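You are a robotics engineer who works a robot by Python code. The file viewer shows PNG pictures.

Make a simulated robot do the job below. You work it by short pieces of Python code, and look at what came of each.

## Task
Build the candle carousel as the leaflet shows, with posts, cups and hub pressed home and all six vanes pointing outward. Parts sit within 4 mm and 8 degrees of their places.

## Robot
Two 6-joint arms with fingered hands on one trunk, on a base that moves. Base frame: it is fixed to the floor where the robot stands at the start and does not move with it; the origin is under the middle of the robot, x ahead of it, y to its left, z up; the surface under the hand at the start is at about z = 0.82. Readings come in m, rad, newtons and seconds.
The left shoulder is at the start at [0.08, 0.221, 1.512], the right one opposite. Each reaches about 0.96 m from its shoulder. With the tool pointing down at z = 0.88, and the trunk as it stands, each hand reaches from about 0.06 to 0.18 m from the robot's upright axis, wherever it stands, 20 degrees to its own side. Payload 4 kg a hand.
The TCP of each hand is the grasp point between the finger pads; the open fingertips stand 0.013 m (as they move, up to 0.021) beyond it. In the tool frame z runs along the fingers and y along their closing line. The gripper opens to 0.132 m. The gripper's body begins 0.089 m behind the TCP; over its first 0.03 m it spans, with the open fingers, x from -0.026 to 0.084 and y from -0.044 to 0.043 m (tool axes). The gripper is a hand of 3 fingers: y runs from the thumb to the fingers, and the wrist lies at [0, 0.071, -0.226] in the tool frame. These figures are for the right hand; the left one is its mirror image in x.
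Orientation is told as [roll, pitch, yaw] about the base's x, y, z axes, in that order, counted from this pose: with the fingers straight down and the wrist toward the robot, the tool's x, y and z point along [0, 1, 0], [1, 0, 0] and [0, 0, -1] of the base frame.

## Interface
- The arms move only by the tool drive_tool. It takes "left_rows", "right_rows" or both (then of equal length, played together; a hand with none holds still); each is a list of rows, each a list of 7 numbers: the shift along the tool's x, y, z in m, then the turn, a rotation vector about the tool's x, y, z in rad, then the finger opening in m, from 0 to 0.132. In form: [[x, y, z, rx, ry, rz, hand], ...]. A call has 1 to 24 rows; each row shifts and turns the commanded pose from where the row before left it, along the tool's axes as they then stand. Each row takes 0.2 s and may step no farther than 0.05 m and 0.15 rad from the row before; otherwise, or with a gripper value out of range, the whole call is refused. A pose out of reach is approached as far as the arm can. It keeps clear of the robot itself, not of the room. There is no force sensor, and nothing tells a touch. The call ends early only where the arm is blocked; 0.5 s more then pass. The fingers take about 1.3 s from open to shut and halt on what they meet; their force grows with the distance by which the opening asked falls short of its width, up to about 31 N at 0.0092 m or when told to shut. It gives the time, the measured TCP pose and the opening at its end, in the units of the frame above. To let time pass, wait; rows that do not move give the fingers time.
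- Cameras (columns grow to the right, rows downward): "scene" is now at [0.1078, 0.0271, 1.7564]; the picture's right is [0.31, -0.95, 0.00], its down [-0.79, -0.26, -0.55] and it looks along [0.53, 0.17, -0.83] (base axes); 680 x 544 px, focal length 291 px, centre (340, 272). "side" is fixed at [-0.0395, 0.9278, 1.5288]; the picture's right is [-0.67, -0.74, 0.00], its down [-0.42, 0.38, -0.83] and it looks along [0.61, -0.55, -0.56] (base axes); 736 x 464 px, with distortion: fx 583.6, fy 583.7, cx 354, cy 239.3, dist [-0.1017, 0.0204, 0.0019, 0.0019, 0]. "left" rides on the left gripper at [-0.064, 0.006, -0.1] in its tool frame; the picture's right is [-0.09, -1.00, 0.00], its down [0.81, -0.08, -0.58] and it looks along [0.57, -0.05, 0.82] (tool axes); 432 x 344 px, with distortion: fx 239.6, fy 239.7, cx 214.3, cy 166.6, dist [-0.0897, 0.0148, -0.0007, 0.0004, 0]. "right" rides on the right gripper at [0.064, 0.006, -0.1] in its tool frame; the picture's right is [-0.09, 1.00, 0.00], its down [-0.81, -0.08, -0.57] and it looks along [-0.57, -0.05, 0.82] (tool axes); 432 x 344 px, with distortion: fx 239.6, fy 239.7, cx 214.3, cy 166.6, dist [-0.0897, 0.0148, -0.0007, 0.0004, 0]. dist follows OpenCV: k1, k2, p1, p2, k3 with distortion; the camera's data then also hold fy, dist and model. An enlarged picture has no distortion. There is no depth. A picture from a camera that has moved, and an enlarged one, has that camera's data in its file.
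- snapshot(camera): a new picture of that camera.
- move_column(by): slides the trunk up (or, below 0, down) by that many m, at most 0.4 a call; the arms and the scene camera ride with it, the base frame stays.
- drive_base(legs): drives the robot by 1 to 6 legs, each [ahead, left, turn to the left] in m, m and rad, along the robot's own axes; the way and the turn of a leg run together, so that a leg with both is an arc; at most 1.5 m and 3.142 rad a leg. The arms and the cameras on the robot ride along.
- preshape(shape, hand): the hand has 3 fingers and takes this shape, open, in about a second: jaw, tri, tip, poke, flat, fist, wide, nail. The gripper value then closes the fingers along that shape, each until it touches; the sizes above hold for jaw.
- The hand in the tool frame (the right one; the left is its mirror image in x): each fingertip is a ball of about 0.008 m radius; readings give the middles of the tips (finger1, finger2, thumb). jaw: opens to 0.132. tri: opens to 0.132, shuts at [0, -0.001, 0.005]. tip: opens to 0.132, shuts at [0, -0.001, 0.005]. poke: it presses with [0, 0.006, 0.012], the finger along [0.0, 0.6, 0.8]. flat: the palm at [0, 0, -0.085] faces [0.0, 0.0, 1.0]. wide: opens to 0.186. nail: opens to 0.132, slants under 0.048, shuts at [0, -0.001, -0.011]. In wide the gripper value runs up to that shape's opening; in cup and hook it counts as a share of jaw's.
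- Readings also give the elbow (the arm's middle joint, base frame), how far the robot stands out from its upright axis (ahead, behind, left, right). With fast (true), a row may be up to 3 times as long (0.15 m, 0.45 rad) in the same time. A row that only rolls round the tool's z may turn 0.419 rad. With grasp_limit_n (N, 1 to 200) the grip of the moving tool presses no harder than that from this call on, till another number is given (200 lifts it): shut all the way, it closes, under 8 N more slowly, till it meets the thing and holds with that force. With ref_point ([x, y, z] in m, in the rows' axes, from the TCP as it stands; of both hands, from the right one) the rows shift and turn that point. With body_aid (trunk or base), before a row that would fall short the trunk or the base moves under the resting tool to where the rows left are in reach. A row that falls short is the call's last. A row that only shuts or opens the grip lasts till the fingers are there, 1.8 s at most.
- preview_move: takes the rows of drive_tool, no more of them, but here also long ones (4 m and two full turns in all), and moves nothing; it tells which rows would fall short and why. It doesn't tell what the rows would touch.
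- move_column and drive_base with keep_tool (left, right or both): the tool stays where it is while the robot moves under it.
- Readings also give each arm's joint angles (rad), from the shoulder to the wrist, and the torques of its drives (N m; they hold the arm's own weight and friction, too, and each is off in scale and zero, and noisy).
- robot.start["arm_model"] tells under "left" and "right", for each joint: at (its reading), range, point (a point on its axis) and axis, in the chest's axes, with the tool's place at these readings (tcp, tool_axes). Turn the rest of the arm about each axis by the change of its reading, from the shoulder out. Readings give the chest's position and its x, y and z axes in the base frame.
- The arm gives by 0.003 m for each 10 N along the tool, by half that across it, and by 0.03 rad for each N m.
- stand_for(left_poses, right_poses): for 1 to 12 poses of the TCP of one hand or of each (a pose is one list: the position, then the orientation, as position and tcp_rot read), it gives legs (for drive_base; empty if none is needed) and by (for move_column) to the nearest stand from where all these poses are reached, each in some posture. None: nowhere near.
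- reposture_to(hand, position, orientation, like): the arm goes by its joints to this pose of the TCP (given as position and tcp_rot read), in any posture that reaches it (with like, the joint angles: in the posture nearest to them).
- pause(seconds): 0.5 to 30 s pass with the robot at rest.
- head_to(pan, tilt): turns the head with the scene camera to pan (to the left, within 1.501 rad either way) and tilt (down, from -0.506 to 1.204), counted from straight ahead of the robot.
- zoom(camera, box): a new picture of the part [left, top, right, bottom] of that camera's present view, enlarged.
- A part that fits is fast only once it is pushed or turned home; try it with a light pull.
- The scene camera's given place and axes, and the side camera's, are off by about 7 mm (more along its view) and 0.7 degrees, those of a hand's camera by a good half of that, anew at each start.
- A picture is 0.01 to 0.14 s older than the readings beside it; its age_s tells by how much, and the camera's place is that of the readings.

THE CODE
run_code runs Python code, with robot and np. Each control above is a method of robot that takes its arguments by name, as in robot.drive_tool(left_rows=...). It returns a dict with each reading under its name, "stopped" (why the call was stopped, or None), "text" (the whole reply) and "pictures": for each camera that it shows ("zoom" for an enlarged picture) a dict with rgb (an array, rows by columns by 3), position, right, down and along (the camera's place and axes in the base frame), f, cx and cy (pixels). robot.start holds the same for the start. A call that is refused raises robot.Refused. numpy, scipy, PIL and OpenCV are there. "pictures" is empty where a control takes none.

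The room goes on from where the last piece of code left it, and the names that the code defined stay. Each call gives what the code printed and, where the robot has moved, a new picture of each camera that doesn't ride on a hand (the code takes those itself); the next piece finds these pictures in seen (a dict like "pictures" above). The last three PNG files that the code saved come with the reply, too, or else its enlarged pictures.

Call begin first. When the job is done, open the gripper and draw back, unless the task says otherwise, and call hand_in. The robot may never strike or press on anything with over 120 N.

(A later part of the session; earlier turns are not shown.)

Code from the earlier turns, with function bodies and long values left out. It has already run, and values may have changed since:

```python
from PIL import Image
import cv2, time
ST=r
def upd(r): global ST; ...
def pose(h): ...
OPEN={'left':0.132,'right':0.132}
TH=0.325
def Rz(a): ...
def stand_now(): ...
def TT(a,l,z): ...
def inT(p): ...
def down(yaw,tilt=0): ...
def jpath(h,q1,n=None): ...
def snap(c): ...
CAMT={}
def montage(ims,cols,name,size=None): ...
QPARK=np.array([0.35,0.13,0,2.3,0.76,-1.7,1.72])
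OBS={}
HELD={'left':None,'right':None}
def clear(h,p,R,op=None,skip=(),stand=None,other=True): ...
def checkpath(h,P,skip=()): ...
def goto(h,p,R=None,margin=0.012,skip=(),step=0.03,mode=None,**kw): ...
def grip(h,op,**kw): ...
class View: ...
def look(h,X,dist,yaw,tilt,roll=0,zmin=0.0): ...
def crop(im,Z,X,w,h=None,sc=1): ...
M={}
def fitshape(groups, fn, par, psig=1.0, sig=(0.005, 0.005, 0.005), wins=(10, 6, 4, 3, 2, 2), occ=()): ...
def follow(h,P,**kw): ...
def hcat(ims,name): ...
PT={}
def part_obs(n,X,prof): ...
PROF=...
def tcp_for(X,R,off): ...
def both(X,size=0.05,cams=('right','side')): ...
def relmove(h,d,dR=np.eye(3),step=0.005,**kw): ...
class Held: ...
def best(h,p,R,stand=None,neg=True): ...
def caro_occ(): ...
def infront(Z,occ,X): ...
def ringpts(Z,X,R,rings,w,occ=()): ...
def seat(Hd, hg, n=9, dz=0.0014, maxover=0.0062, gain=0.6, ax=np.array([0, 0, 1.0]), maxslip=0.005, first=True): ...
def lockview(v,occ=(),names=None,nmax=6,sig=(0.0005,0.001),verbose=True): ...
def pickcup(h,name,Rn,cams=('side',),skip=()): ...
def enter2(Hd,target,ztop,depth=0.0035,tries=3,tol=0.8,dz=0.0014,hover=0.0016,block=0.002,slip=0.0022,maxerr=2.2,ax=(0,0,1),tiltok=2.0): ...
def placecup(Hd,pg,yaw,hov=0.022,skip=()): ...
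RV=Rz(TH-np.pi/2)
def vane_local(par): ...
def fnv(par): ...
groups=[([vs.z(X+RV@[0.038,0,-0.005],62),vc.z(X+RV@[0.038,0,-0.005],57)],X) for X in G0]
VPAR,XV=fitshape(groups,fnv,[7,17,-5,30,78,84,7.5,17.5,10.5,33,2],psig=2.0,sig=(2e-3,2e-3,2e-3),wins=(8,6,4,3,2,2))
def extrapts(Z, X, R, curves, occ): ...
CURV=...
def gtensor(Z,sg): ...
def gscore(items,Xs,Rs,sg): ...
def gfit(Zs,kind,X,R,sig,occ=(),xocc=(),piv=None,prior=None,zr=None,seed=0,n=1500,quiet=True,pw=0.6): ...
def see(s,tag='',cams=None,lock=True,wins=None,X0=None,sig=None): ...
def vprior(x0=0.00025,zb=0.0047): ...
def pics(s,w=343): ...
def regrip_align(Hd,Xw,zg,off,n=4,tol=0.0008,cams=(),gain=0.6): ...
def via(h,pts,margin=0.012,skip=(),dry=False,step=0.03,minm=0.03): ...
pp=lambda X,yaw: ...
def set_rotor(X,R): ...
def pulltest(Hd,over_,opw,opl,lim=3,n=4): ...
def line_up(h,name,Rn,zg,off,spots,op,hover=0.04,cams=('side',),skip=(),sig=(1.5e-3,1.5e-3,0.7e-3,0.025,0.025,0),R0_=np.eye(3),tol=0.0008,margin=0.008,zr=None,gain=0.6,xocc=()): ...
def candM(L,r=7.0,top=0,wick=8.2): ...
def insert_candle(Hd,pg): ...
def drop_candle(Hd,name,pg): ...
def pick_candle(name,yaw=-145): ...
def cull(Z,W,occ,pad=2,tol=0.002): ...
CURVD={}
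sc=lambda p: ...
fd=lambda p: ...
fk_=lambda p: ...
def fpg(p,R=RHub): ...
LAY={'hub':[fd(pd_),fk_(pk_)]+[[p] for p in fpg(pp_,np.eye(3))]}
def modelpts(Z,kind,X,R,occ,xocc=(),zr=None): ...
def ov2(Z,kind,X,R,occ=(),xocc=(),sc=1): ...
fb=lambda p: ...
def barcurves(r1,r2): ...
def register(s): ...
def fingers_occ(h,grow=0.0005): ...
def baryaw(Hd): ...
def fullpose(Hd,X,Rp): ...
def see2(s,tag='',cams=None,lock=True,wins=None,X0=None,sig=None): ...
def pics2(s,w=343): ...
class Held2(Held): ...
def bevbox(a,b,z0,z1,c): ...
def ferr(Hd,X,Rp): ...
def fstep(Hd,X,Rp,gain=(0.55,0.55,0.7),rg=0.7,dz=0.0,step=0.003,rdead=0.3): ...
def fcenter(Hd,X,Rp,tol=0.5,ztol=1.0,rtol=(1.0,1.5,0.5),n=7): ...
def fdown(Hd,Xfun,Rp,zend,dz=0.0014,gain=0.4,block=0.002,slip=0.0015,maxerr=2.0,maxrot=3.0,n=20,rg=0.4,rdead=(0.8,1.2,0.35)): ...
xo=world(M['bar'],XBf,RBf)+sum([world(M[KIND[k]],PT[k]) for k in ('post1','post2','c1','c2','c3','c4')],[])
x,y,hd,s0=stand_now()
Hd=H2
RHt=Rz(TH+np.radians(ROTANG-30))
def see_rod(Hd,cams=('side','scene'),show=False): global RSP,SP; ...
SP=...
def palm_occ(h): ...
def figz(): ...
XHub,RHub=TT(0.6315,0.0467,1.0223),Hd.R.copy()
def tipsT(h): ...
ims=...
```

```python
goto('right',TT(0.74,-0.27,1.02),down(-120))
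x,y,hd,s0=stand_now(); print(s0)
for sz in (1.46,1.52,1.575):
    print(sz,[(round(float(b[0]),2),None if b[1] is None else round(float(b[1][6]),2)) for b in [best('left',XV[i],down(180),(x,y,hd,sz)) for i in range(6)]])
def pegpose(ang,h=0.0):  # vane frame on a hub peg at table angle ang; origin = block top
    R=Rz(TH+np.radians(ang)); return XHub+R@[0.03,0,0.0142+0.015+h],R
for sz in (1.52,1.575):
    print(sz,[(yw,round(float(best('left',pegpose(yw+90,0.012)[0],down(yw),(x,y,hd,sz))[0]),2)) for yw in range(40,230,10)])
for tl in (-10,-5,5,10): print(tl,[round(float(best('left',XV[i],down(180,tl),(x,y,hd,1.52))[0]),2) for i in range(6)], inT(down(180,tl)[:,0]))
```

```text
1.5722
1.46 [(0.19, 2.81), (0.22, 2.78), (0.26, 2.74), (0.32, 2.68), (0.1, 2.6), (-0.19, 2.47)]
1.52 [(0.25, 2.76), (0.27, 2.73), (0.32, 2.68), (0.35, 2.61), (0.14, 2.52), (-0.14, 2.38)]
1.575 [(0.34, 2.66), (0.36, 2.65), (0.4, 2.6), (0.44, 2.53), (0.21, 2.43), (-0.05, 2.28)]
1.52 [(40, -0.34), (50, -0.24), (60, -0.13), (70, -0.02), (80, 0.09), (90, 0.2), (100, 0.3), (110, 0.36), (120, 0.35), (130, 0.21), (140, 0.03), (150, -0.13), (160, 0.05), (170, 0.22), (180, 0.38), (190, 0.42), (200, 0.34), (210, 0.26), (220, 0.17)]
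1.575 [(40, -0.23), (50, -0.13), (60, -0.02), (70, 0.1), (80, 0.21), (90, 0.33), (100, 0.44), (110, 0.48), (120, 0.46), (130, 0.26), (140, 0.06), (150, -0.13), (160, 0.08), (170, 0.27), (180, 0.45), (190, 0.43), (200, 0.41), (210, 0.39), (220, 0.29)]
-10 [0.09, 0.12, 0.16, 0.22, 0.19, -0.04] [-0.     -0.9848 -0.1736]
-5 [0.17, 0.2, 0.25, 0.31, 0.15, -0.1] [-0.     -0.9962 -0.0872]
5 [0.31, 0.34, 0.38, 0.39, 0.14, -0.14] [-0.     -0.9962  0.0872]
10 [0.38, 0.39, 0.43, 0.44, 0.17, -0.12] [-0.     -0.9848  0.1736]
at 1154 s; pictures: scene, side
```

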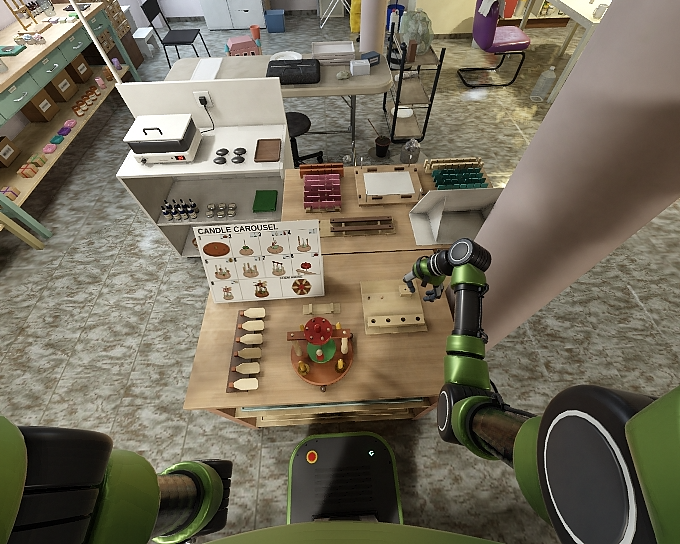

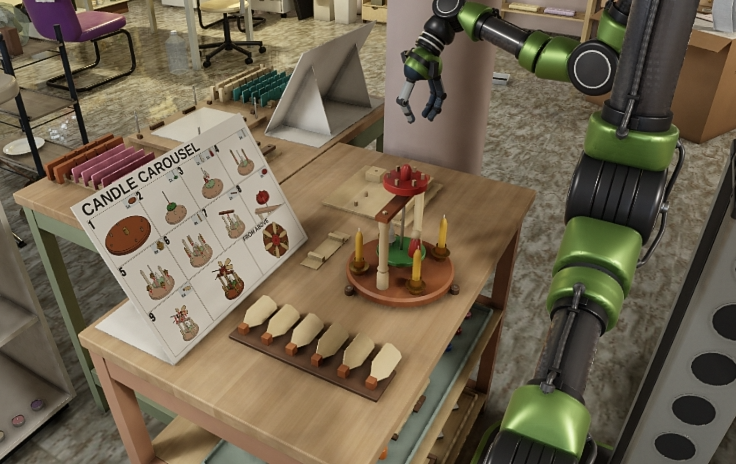

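```python
x,y,hd,s0=stand_now(); print(inT(np.array([x,y,0])),hd)
TILT=7
for da in (0,-0.03,-0.06):
  for dl in (0,-0.05,-0.10):
    d=TT(da,dl,0); st=(x+d[0],y+d[1],hd,1.575)
    rack=[round(float(max(best('left',XV[i],down(180,TILT),st[:3]+(sz,))[0] for sz in (1.5,1.54,1.575))),2) for i in range(6)]
    ok_=[yw for yw in range(30,175,5) if best('left',pegpose(yw+90,0.012)[0],down(yw,TILT),st)[0]>0.15 and best('left',pegpose(yw+90,0.012)[0],down(yw,TILT),st)[1][6]>0]
    print(da,dl,rack,[round(float(best('left',XV[i],down(180,TILT),st)[0]),2) for i in (0,1,5)],ok_[0],ok_[-1])
```

```text
[ 0.2005 -0.002   0.    ] 0.328
0 0 [0.49, 0.48, 0.52, 0.51, 0.24, -0.03] [0.49, 0.48, -0.03] 85 135
0 -0.05 [0.66, 0.64, 0.66, 0.73, 0.4, 0.1] [0.66, 0.64, 0.1] 90 140
0 -0.1 [0.67, 0.78, 0.8, 0.85, 0.69, 0.39] [0.51, 0.78, 0.39] 100 150
-0.03 0 [0.53, 0.48, 0.49, 0.54, 0.4, 0.14] [0.53, 0.48, 0.14] 85 135
-0.03 -0.05 [0.55, 0.64, 0.64, 0.69, 0.59, 0.28] [0.44, 0.64, 0.28] 90 140
-0.03 -0.1 [0.58, 0.68, 0.78, 0.81, 0.87, 0.57] [-9.0, 0.68, 0.57] 100 150
-0.06 0 [0.43, 0.5, 0.48, 0.51, 0.57, 0.29] [-9.0, 0.5, 0.29] 85 135
-0.06 -0.05 [0.51, 0.64, 0.63, 0.66, 0.71, 0.46] [-9.0, 0.64, 0.46] 90 145
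-0.06 -0.1 [0.6, 0.68, 0.79, 0.79, 0.83, 0.76] [-9.0, 0.38, 0.76] 100 150
at 1154 s; pictures: none, as the robot has not moved
```

```python
upd(robot.drive_base(legs=[[-0.035,-0.03,0]])); x,y,hd,s0=stand_now(); print(inT(np.array([x,y,0])),hd,s0,ST['stopped'])
print(checkpath('left',jpath('left',QPARK)))
follow('left',jpath('left',QPARK)); grip('left',0.022,grasp_limit_n=200)
goto('left',TT(0.68,0.33,1.03),down(150,0))
goto('left',TT(0.69,0.345,0.90),down(180,-15))
v1=View('left'); lockview(v1,fingers_occ('left')+caro_occ()); ZV=[v1.z(XV[2]+RV@[0.01,0,-0.006],45)]
goto('left',TT(0.69,0.33,0.885),down(180,9))
v2=View('left'); lockview(v2,fingers_occ('left')+caro_occ()); ZV+=[v2.z(XV[2]+RV@[0.01,0,-0.006],50)]
ims=[ov2(Z,'vane',XV[2],RV,sc=2) for Z in ZV]+[cv2.resize(v.P['rgb'],None,fx=2,fy=2,interpolation=cv2.INTER_CUBIC) for v in (v1,v2)]
montage(ims,2,'a.png')
```

```text
[ 0.1672 -0.0281  0.    ] 0.333 1.5733 None
((0.1975, 'table'), np.float64(0.247), np.float64(0.05), 0.2307)
  no lock
  lock left ['s1'] [ 0.5  0.1 -0.  -0.   0.5 -0.1] res [0.5 0. ]
at 1168 s; pictures: scene, side, a.png
```

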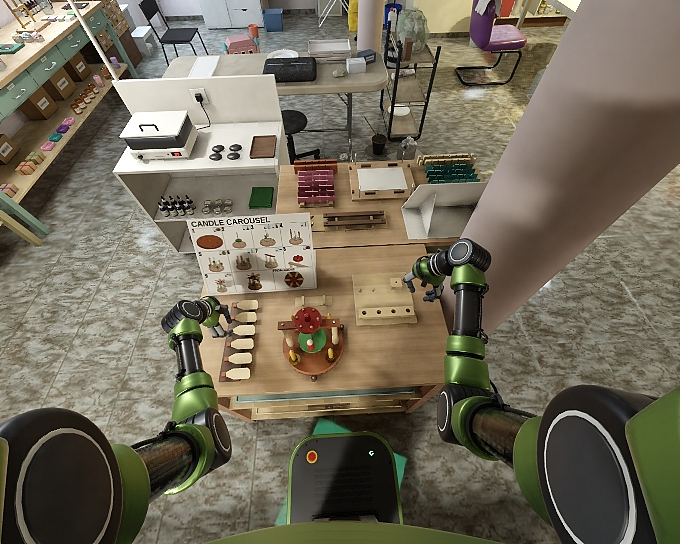

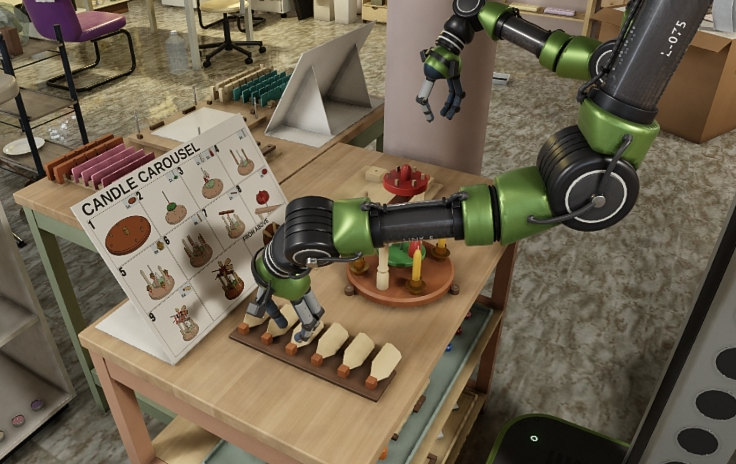

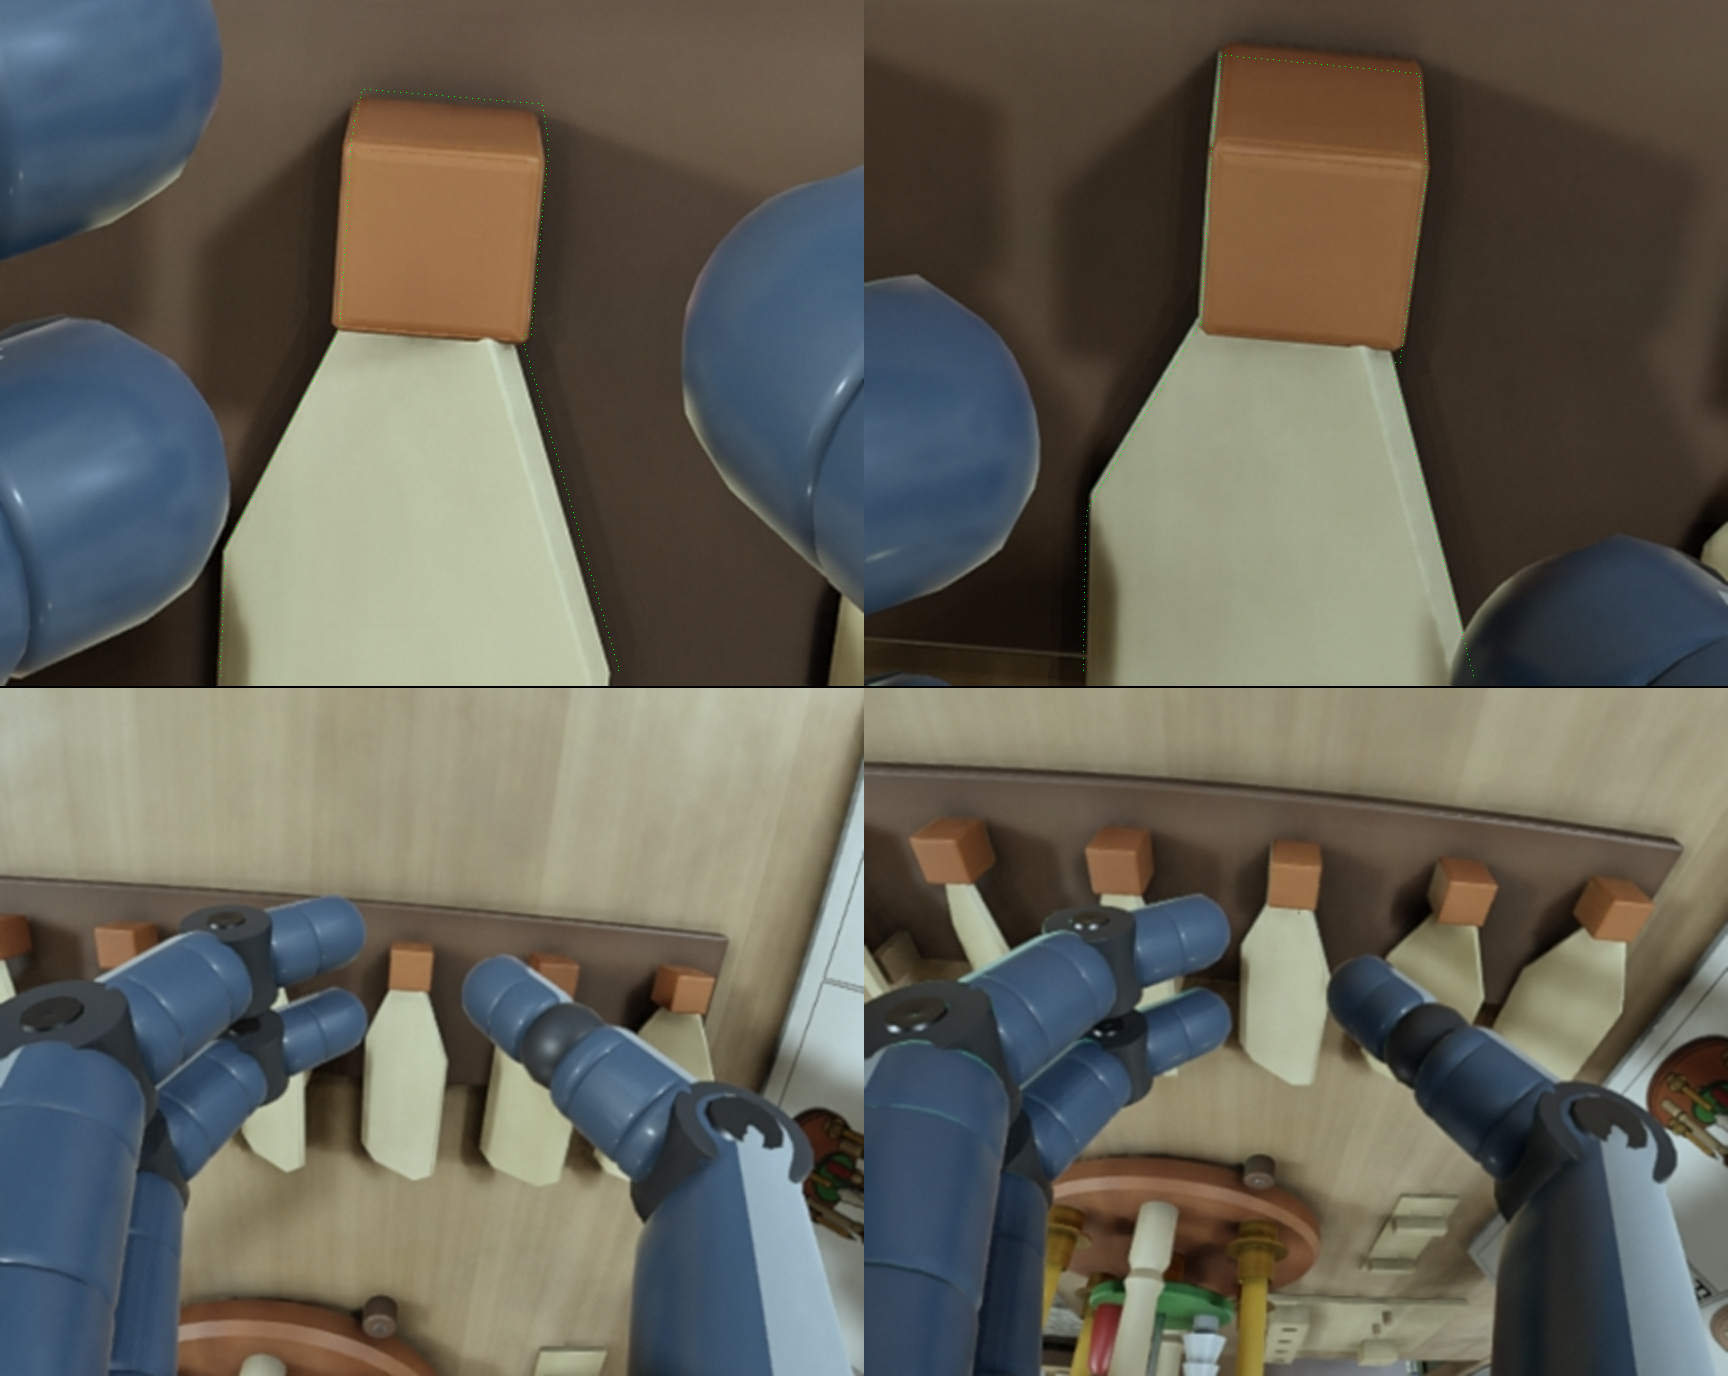

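```python
def vane_local(par):
    hb,H,zc,x1,x2,x3,w0,w1,w2,pit,th=par; c,s=np.cos(np.radians(pit)),np.sin(np.radians(pit))
    out=[(hb-0.5,w0),(x1,w1),(x2,w1),(x3,w2)]; V=[]
    for x,w in out:
        for sg in (1,-1):
            for t in (th/2,-th/2): V.append([x,sg*w*c-t*s,zc+sg*w*s+t*c])
    return [bevbox(hb,hb,-H,0,0.45),np.array(V)/1000]
Zb=[v.z(XV[2]+RV@[0.04,0,-0.006],95) for v in (v2,)]
gs=[([ZV[0]],XV[2]),([ZV[1]]+Zb,XV[2])]+[(g[0],X) for g,X in list(zip(groups,XV))[1:5]]
VPAR,Xs_=fitshape(gs,fnv,VPAR,psig=1.0,sig=(0.7e-3,0.7e-3,0.5e-3),wins=(8,6,4,3,2,2),occ=fingers_occ('left'))
M['vane']=vane_local(VPAR); hb=VPAR[0]/1000
def vanecurves(cam):
    out=[]; b=hb-0.0003
    for ax in (0,1):
        if abs(cam[ax])>0.025:
            sg=np.sign(cam[ax]); p=np.zeros((2,3)); p[:,ax]=sg*b; p[:,1-ax]=[-b*0.85,b*0.85]; p[:,2]=-0.0003; out.append((np.linspace(p[0],p[1],22),None,True))
    if cam[0]<0 and cam[2]>0: out.append((np.linspace([hb-0.0002,-0.005,-0.0002],[hb-0.0002,0.004,-0.0002],18),None,True))
    return out
CURV['vane']=vanecurves; CURVD['vane']=0.35
ims=[]
for Z in ZV:
    X_,R_=gfit([Z],'vane',XV[2],RV,(0.6e-3,0.6e-3,0.4e-3,0.02,0.02,0.02),quiet=False); ims.append(ov2(Z,'vane',X_,R_,sc=2))
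montage(ims,2,'a.png')
```

```text
par [ 7.03 15.23 -4.52 30.16 77.68 83.95  6.34 17.46  9.66 33.46  2.01] med 0.25
    [0.6913 0.3356 0.8449]
    [0.6916 0.3368 0.8442]
    [0.7412 0.3369 0.8456]
    [0.6914 0.3368 0.8455]
    [0.6416 0.3367 0.8452]
    [0.5918 0.3364 0.8449]
  gfit [0.6915 0.3357 0.8448] tilt [0.6 0.5] score 0.694 [270]
  gfit [0.6916 0.337  0.8445] tilt [-0.   0.5] score 0.690 [287]
at 1168 s; pictures: a.png
```

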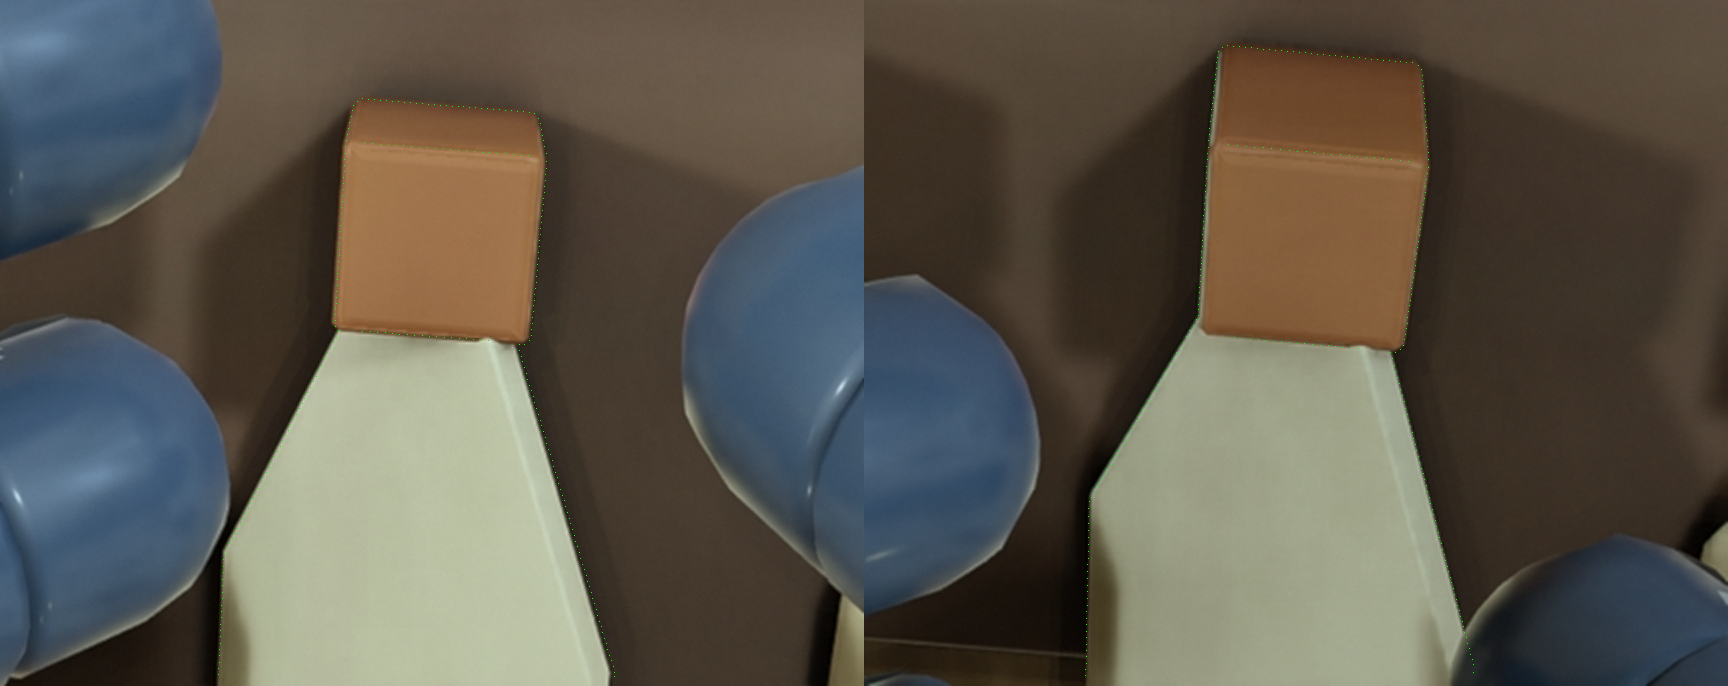

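```python
TILT=9; offV=np.array([-0.0001,0.0008,0.005]); spV=[((0.006,0,-0.005),0.024),((0.045,0,-0.005),0.045)]
for i in range(6): PT[f'v{i}']=TT(0.7916-0.04995*i,0.3365,0.8449)
def vane_lineup(i,zg=-0.0037):
    nm=f'v{i}'; Rn=down(180,TILT); X=PT[nm].copy()
    if abs(OPEN['left']-0.021)>0.002: grip('left',0.021,grasp_limit_n=200)
    goto('left',tcp_for(X+[0,0,zg+0.03],Rn,offV),Rn,margin=0.008)
    t,Rm=pose('left'); Hd=Held('left','vane',Rm.T@(X-t),Rm.T@RV,spV); Hd.cams=(); sig=(1.2e-3,1.2e-3,0.3e-3,0.01,0.01,0.015)
    Hd.see('hover',X0=(X,RV),sig=sig,lock=False); HELD['left']=None
    goto('left',tcp_for(Hd.X+[0,0,zg+0.002],Rn,offV),Rn,skip=(nm,),step=0.007,margin=0.001)
    for k in range(6):
        Hd.see('align',X0=(np.r_[Hd.X[:2],X[2]],RV),sig=(0.8e-3,0.8e-3,0.3e-3,0.01,0.01,0.012),lock=False); HELD['left']=None
        e=Hd.X+[0,0,zg]-(Hd.t+Hd.Rm@offV); v=inT(Hd.Rm[:,0]); dy=np.arctan2(inT(Hd.R[:,0])[1],inT(Hd.R[:,0])[0])-np.arctan2(v[1],v[0]); print('    err',inT(e)*1000,'yaw %.1f'%np.degrees(dy))
        if (np.abs(inT(e))<[0.0008,0.0006,0.0005]).all() or k==5: break
        relmove('left',e*0.55)
    Hd.e=inT(e); return Hd
goto('left',TT(0.56,0.335,0.89),down(180,TILT))
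Hd=vane_lineup(5)
Z=View('side').z(PT['v5'],62)
montage([cv2.resize(i,None,fx=1.7,fy=1.7,interpolation=cv2.INTER_CUBIC) for i in Hd.pics()]+[Z['rgb']],2,'a.png')
```

```text
hover    t=1170.6 part [0.5412 0.3359 0.8448] tilt [0.2 0.1] | in hand [-5.2  1.4 30.5] [ 0.158 -0.003 -0.988] op 0.0213 lk 0 sc 0.70
align    t=1171.8 part [0.5421 0.3365 0.8445] tilt [0.2 0.2] | in hand [0.1 1.8 5.6] [ 0.156 -0.001 -0.988] op 0.0213 lk 0 sc 0.69
    err [-0.9756 -0.2922 -4.2606] yaw -0.3
align    t=1172.4 part [0.5421 0.3368 0.8447] tilt [-0.   0.2] | in hand [1.1 1.6 3.5] [ 0.156  0.002 -0.988] op 0.0213 lk 0 sc 0.70
    err [-0.7778 -0.9874 -2.0174] yaw -0.3
align    t=1172.9 part [0.5413 0.3362 0.8449] tilt [-0.1  0.1] | in hand [0.5 0.6 1.9] [ 0.156  0.003 -0.988] op 0.0213 lk 0 sc 0.70
    err [ 0.2416 -0.1459 -0.5246] yaw -0.2
align    t=1173.1 part [0.5414 0.3361 0.8448] tilt [-0.2  0.2] | in hand [0.6 0.5 1.9] [ 0.156  0.005 -0.988] op 0.0213 lk 0 sc 0.70
    err [ 0.3469 -0.2382 -0.4981] yaw -0.2
at 1173 s; pictures: scene, side, a.png
```

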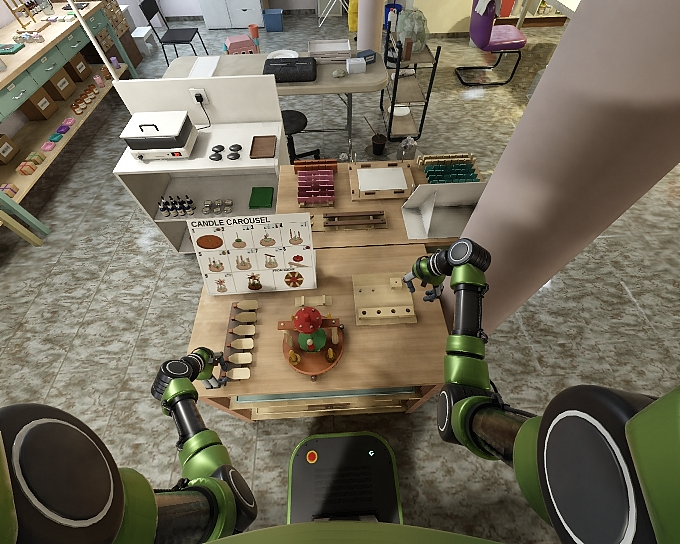

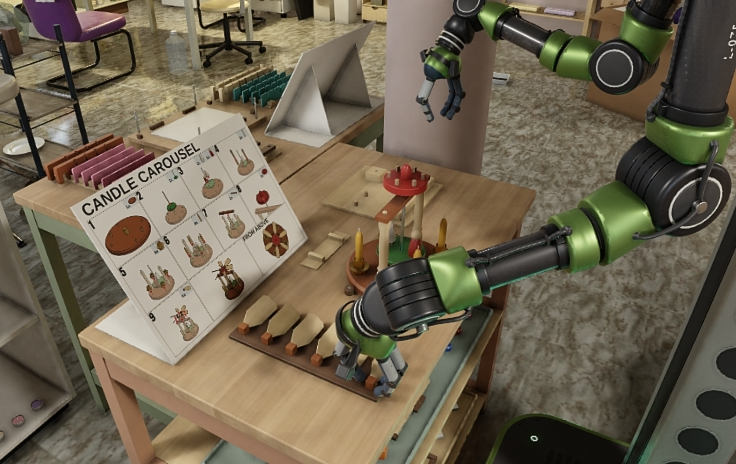

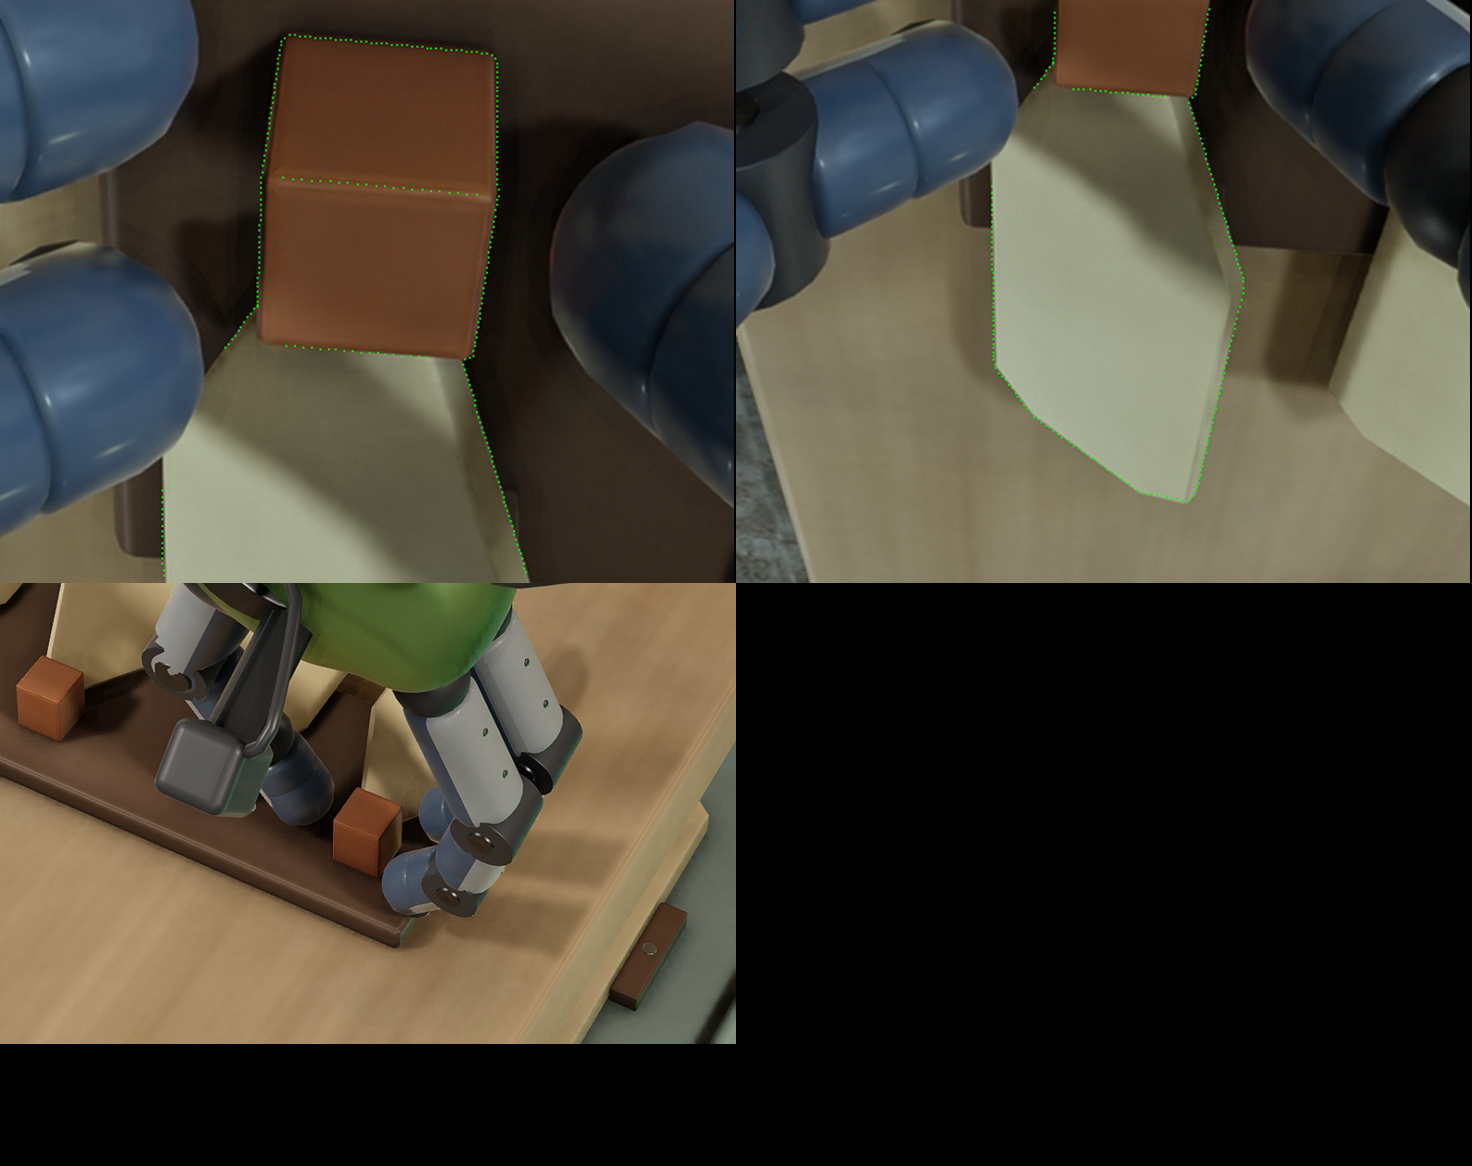

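```python
import time
grip('left',0.016,grasp_limit_n=6); o=grip('left',0.0095,grasp_limit_n=6); upd(robot.pause(seconds=0.5)); print(o, ST['left_opening'])
Hd.see('gripped',X0=(Hd.X,RV),sig=(0.8e-3,0.8e-3,0.5e-3,0.02,0.02,0.02),lock=False)
hcat(Hd.pics()+[snap('left')['rgb']],'a.png')
```

```text
0.0108 0.0124
gripped  t=1176.4 part [0.5402 0.3365 0.8448] tilt [-2.8  1.7] | in hand [1.  1.2 1.6] [ 0.129  0.052 -0.99 ] op 0.0124 lk 0 sc 0.65
at 1176 s; pictures: scene, side, a.png
```

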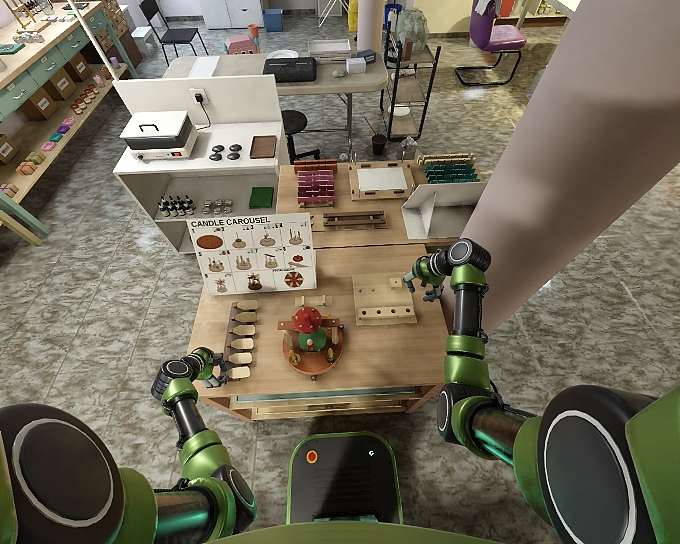

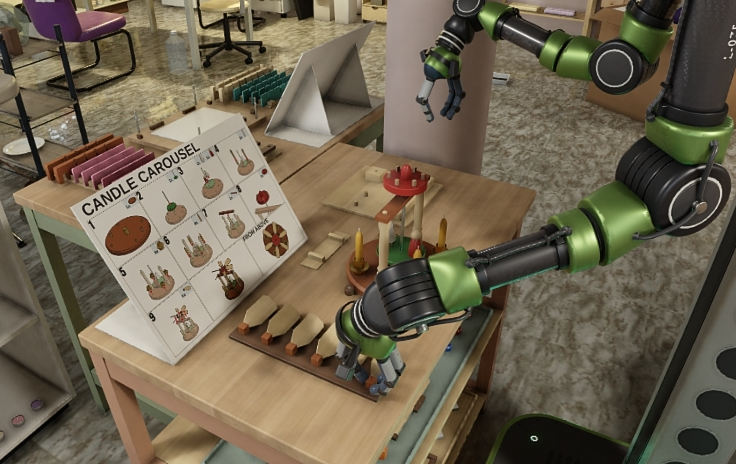

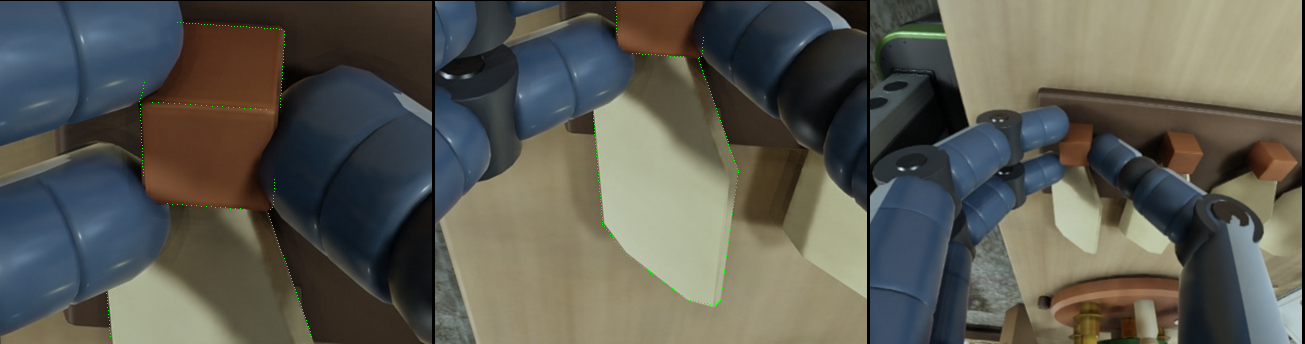

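```python
for k in [k for k in OBS if k.startswith('v5#')]: OBS.pop(k)
Hd.sig=(0.8e-3,0.8e-3,0.8e-3,0.03,0.03,0.03)
ims=[]
for d in (0.003,0.004,0.005):
    relmove('left',[0,0,d],step=0.002); Hd.see('lift',lock=False); ims+=Hd.pics()
montage(ims,2,'a.png')
```

```text
lift     t=1177.4 part [0.54   0.3379 0.8485] tilt [-3.   1.7] | in hand [0.5 1.3 0.8] [ 0.128  0.054 -0.99 ] op 0.0124 lk 0 sc 0.66
lift     t=1178.1 part [0.5411 0.337  0.8536] tilt [-2.1  1.9] | in hand [0.4 1.3 0.7] [ 0.126  0.038 -0.991] op 0.0119 lk 0 sc 0.65
lift     t=1179.1 part [0.5408 0.3376 0.8573] tilt [-3.2  1.8] | in hand [0.5 1.5 0.8] [ 0.127  0.057 -0.99 ] op 0.0119 lk 0 sc 0.61
at 1179 s; pictures: scene, side, a.png
```

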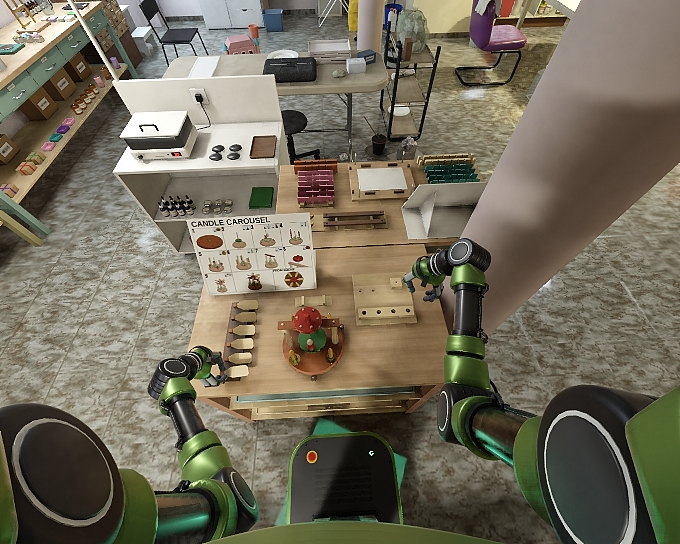

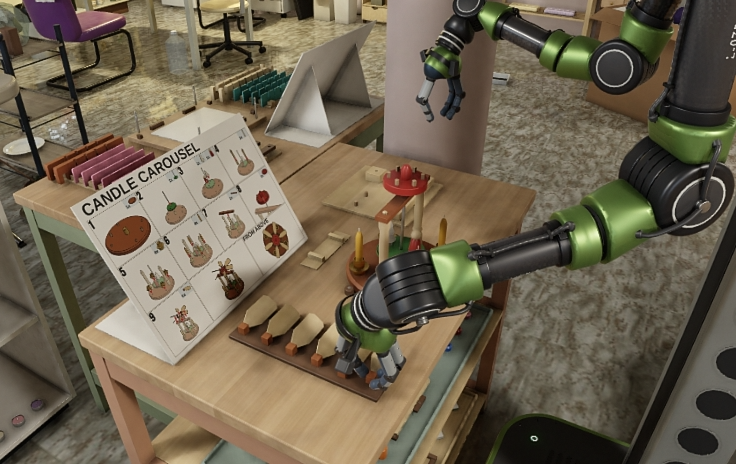

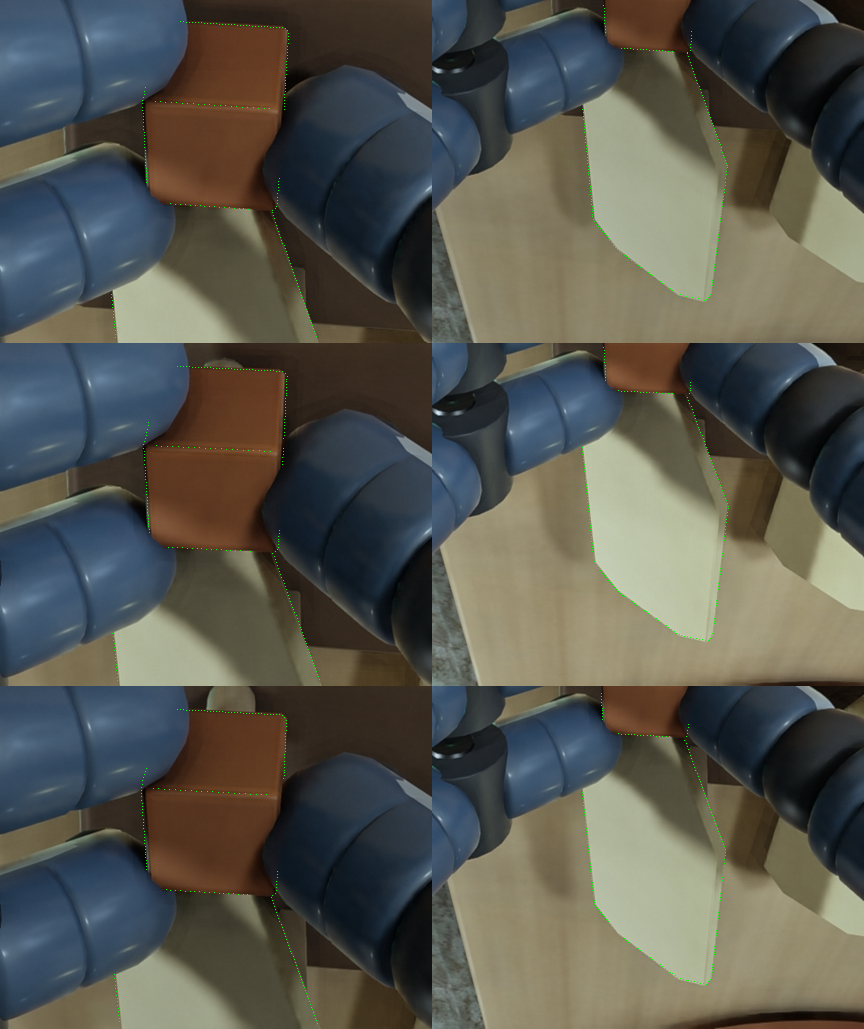

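```python
relmove('left',[0,0,0.03],step=0.006); Hd.see('lift',lock=False)
v=View('left'); Z=v.z(PT['v5']+[0,0,-0.01],50)
hcat(Hd.pics()+[Z['rgb']],'a.png')
r=robot.zoom(camera='scene',box=[205,255,320,300]); Image.fromarray(r['pictures']['zoom']['rgb']).save('b.png')
r=robot.zoom(camera='side',box=[160,205,320,350]); Image.fromarray(r['pictures']['zoom']['rgb']).save('c.png')
```

```text
lift     t=1180.6 part [0.5406 0.3391 0.8868] tilt [-4.4  3.4] | in hand [0.1 1.7 0.6] [ 0.099  0.078 -0.992] op 0.012 lk 0 sc 0.66
at 1181 s; pictures: scene, side, a.png, b.png, c.png
```

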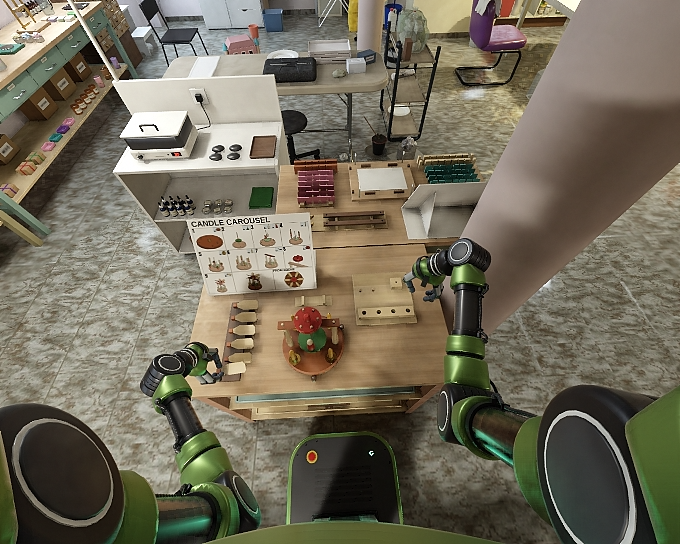

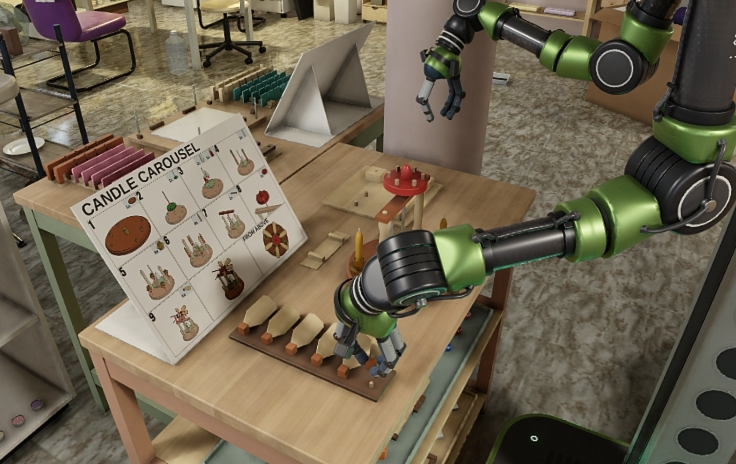

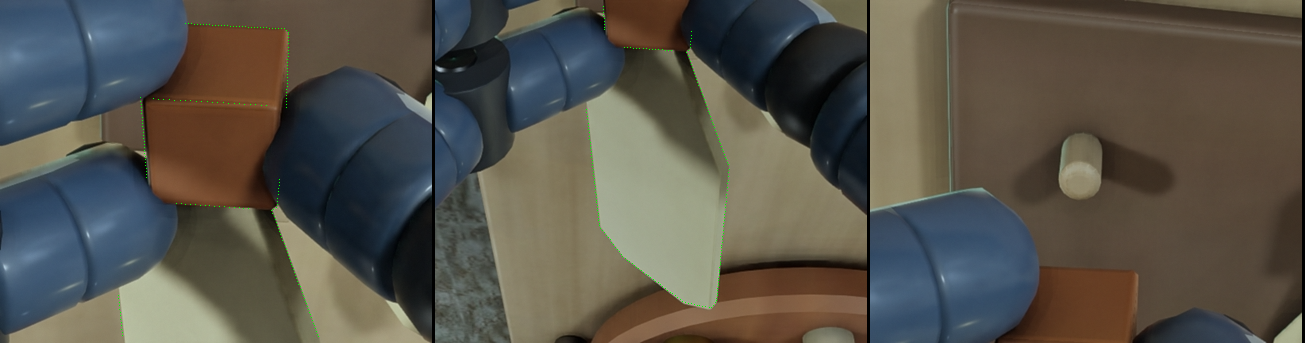

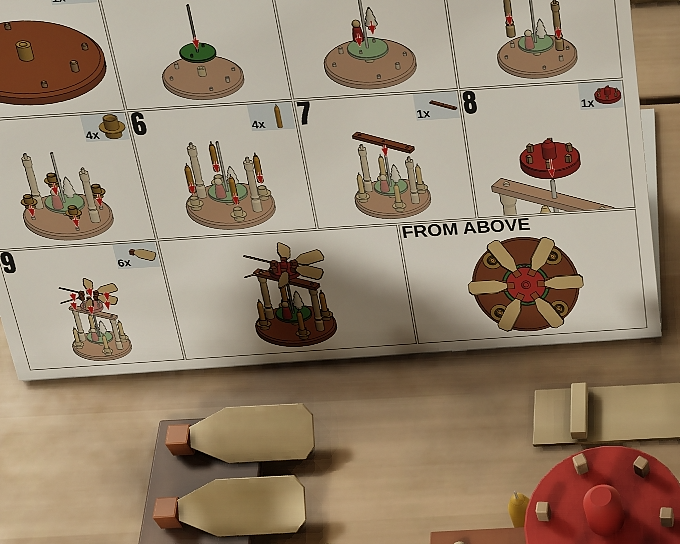

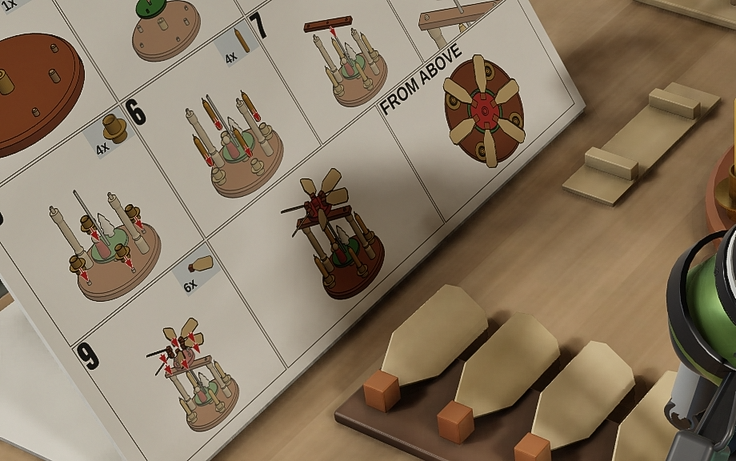

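```python
print(LAY.keys(), [len(l) for l in LAY['hub']], inT(XHub), np.degrees(np.arctan2(*inT(RHub[:,0])[1::-1])))
X,Rp=pegpose(204,0.025); p,R=fullpose(Hd,X,Rp); t,Rm=pose('left')
print(inT(p), best('left',p,R))
via('left',[(TT(0.545,0.31,1.08),Rm),(TT(0.58,0.14,1.095),R),(p,R)],dry=True)
```

```text
dict_keys(['hub']) [3, 2, 1, 1, 1, 1, 1, 1] [0.6315 0.0467 1.0223] -36.013916342894255
[0.6048 0.0329 1.077 ] (np.float64(0.3454125811239468), array([-0.2863,  0.0288,  0.    ,  1.9769,  0.5505, -1.6617,  2.3738]))
   leg [0.545 0.31  1.08 ] (0.0442, 'v4#r') 0.069 0.03
   leg [0.58  0.14  1.095] (0.0573, 'hub#0') 0.145 0.02
   leg [0.6048 0.0329 1.077 ] (0.0059, 'hub#1') 0.146 0.02
at 1181 s; pictures: none, as the robot has not moved
```

```python
X,Rp=pegpose(204,0.028); p,R=fullpose(Hd,X,Rp); t,Rm=pose('left')
via('left',[(TT(0.545,0.31,1.08),Rm),(TT(0.58,0.14,1.1),R),(p,R)],margin=0.005)
Hd.cams=('side','scene'); Hd.sig=(1e-3,1e-3,1e-3,0.03,0.03,0.03); Hd.see('hover')
hcat(Hd.pics(),'a.png')
Xb=pegpose(204,0.0)[0]
for yaw in (20,40,60,80,100,120,140):
    o=[]
    for tilt in (15,30,45):
        for dist in (0.2,0.24):
            p,R=look('right',Xb,dist,yaw,tilt); m,q=best('right',p,R); c=clear('right',p,R,0.1)[0]; cam=inT(p+R@CAMT['right'][0]-Xb)
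            o.append(f'{tilt}/{dist}: m{m:.2f} c{c[0]*1000:.0f}{c[1][:4]} az{np.degrees(np.arctan2(cam[1],cam[0]))%360:.0f} el{np.degrees(np.arcsin(cam[2]/dist)):.0f}')
    print(yaw,' | '.join(o))
```

```text
leg [0.545 0.31  1.08 ] (0.0442, 'v4#r') 0.069 0.03
   leg [0.58 0.14 1.1 ] (0.0614, 'hub#0') 0.134 0.02
   leg [0.6048 0.0329 1.08  ] (0.0079, 'hub#1') 0.134 0.02
hover    t=1187.1 part [0.6083 0.0344 1.0784] tilt [ 2.2 -0.9] | in hand [0.4 1.5 1.8] [ 0.073  0.051 -0.996] op 0.0114 lk 5 sc 0.67
20 15/0.2: m-0.55 c-52othe az101 el70 | 15/0.24: m-0.60 c-55othe az101 el70 | 30/0.2: m-0.52 c-35othe az80 el84 | 30/0.24: m-0.58 c-28othe az80 el84 | 45/0.2: m-0.49 c5othe az307 el80 | 45/0.24: m-0.56 c-9othe az307 el80
40 15/0.2: m-0.67 c-51othe az121 el70 | 15/0.24: m-0.74 c-60othe az121 el70 | 30/0.2: m-0.66 c-33othe az100 el84 | 30/0.24: m-0.74 c-28othe az100 el84 | 45/0.2: m-0.64 c-14othe az327 el80 | 45/0.24: m-0.72 c-15othe az327 el80
60 15/0.2: m-0.69 c-52othe az141 el70 | 15/0.24: m-0.79 c-53othe az141 el70 | 30/0.2: m-0.70 c-28othe az120 el84 | 30/0.24: m-0.80 c-26othe az120 el84 | 45/0.2: m-0.66 c-20othe az347 el80 | 45/0.24: m-0.76 c-17othe az347 el80
80 15/0.2: m-0.61 c-67othe az161 el70 | 15/0.24: m-0.71 c-51othe az161 el70 | 30/0.2: m-0.63 c-38othe az140 el84 | 30/0.24: m-0.72 c-31othe az140 el84 | 45/0.2: m-0.56 c-21othe az7 el80 | 45/0.24: m-0.65 c-3othe az7 el80
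100 15/0.2: m-0.46 c-80othe az181 el70 | 15/0.24: m-0.55 c-50othe az181 el70 | 30/0.2: m-0.49 c-75othe az160 el84 | 30/0.24: m-0.58 c-58othe az160 el84 | 45/0.2: m-0.42 c-52othe az27 el80 | 45/0.24: m-0.50 c-44othe az27 el80
120 15/0.2: m-0.28 c-76othe az201 el70 | 15/0.24: m-0.36 c-45othe az201 el70 | 30/0.2: m-0.33 c-85othe az180 el84 | 30/0.24: m-0.40 c-60othe az180 el84 | 45/0.2: m-0.29 c-93othe az47 el80 | 45/0.24: m-0.36 c-75othe az47 el80
140 15/0.2: m-0.08 c-63othe az221 el70 | 15/0.24: m-0.16 c-40othe az221 el70 | 30/0.2: m-0.15 c-77othe az200 el84 | 30/0.24: m-0.22 c-72othe az200 el84 | 45/0.2: m-0.15 c-90othe az67 el80 | 45/0.24: m-0.21 c-67othe az67 el80
at 1187 s; pictures: scene, side
```

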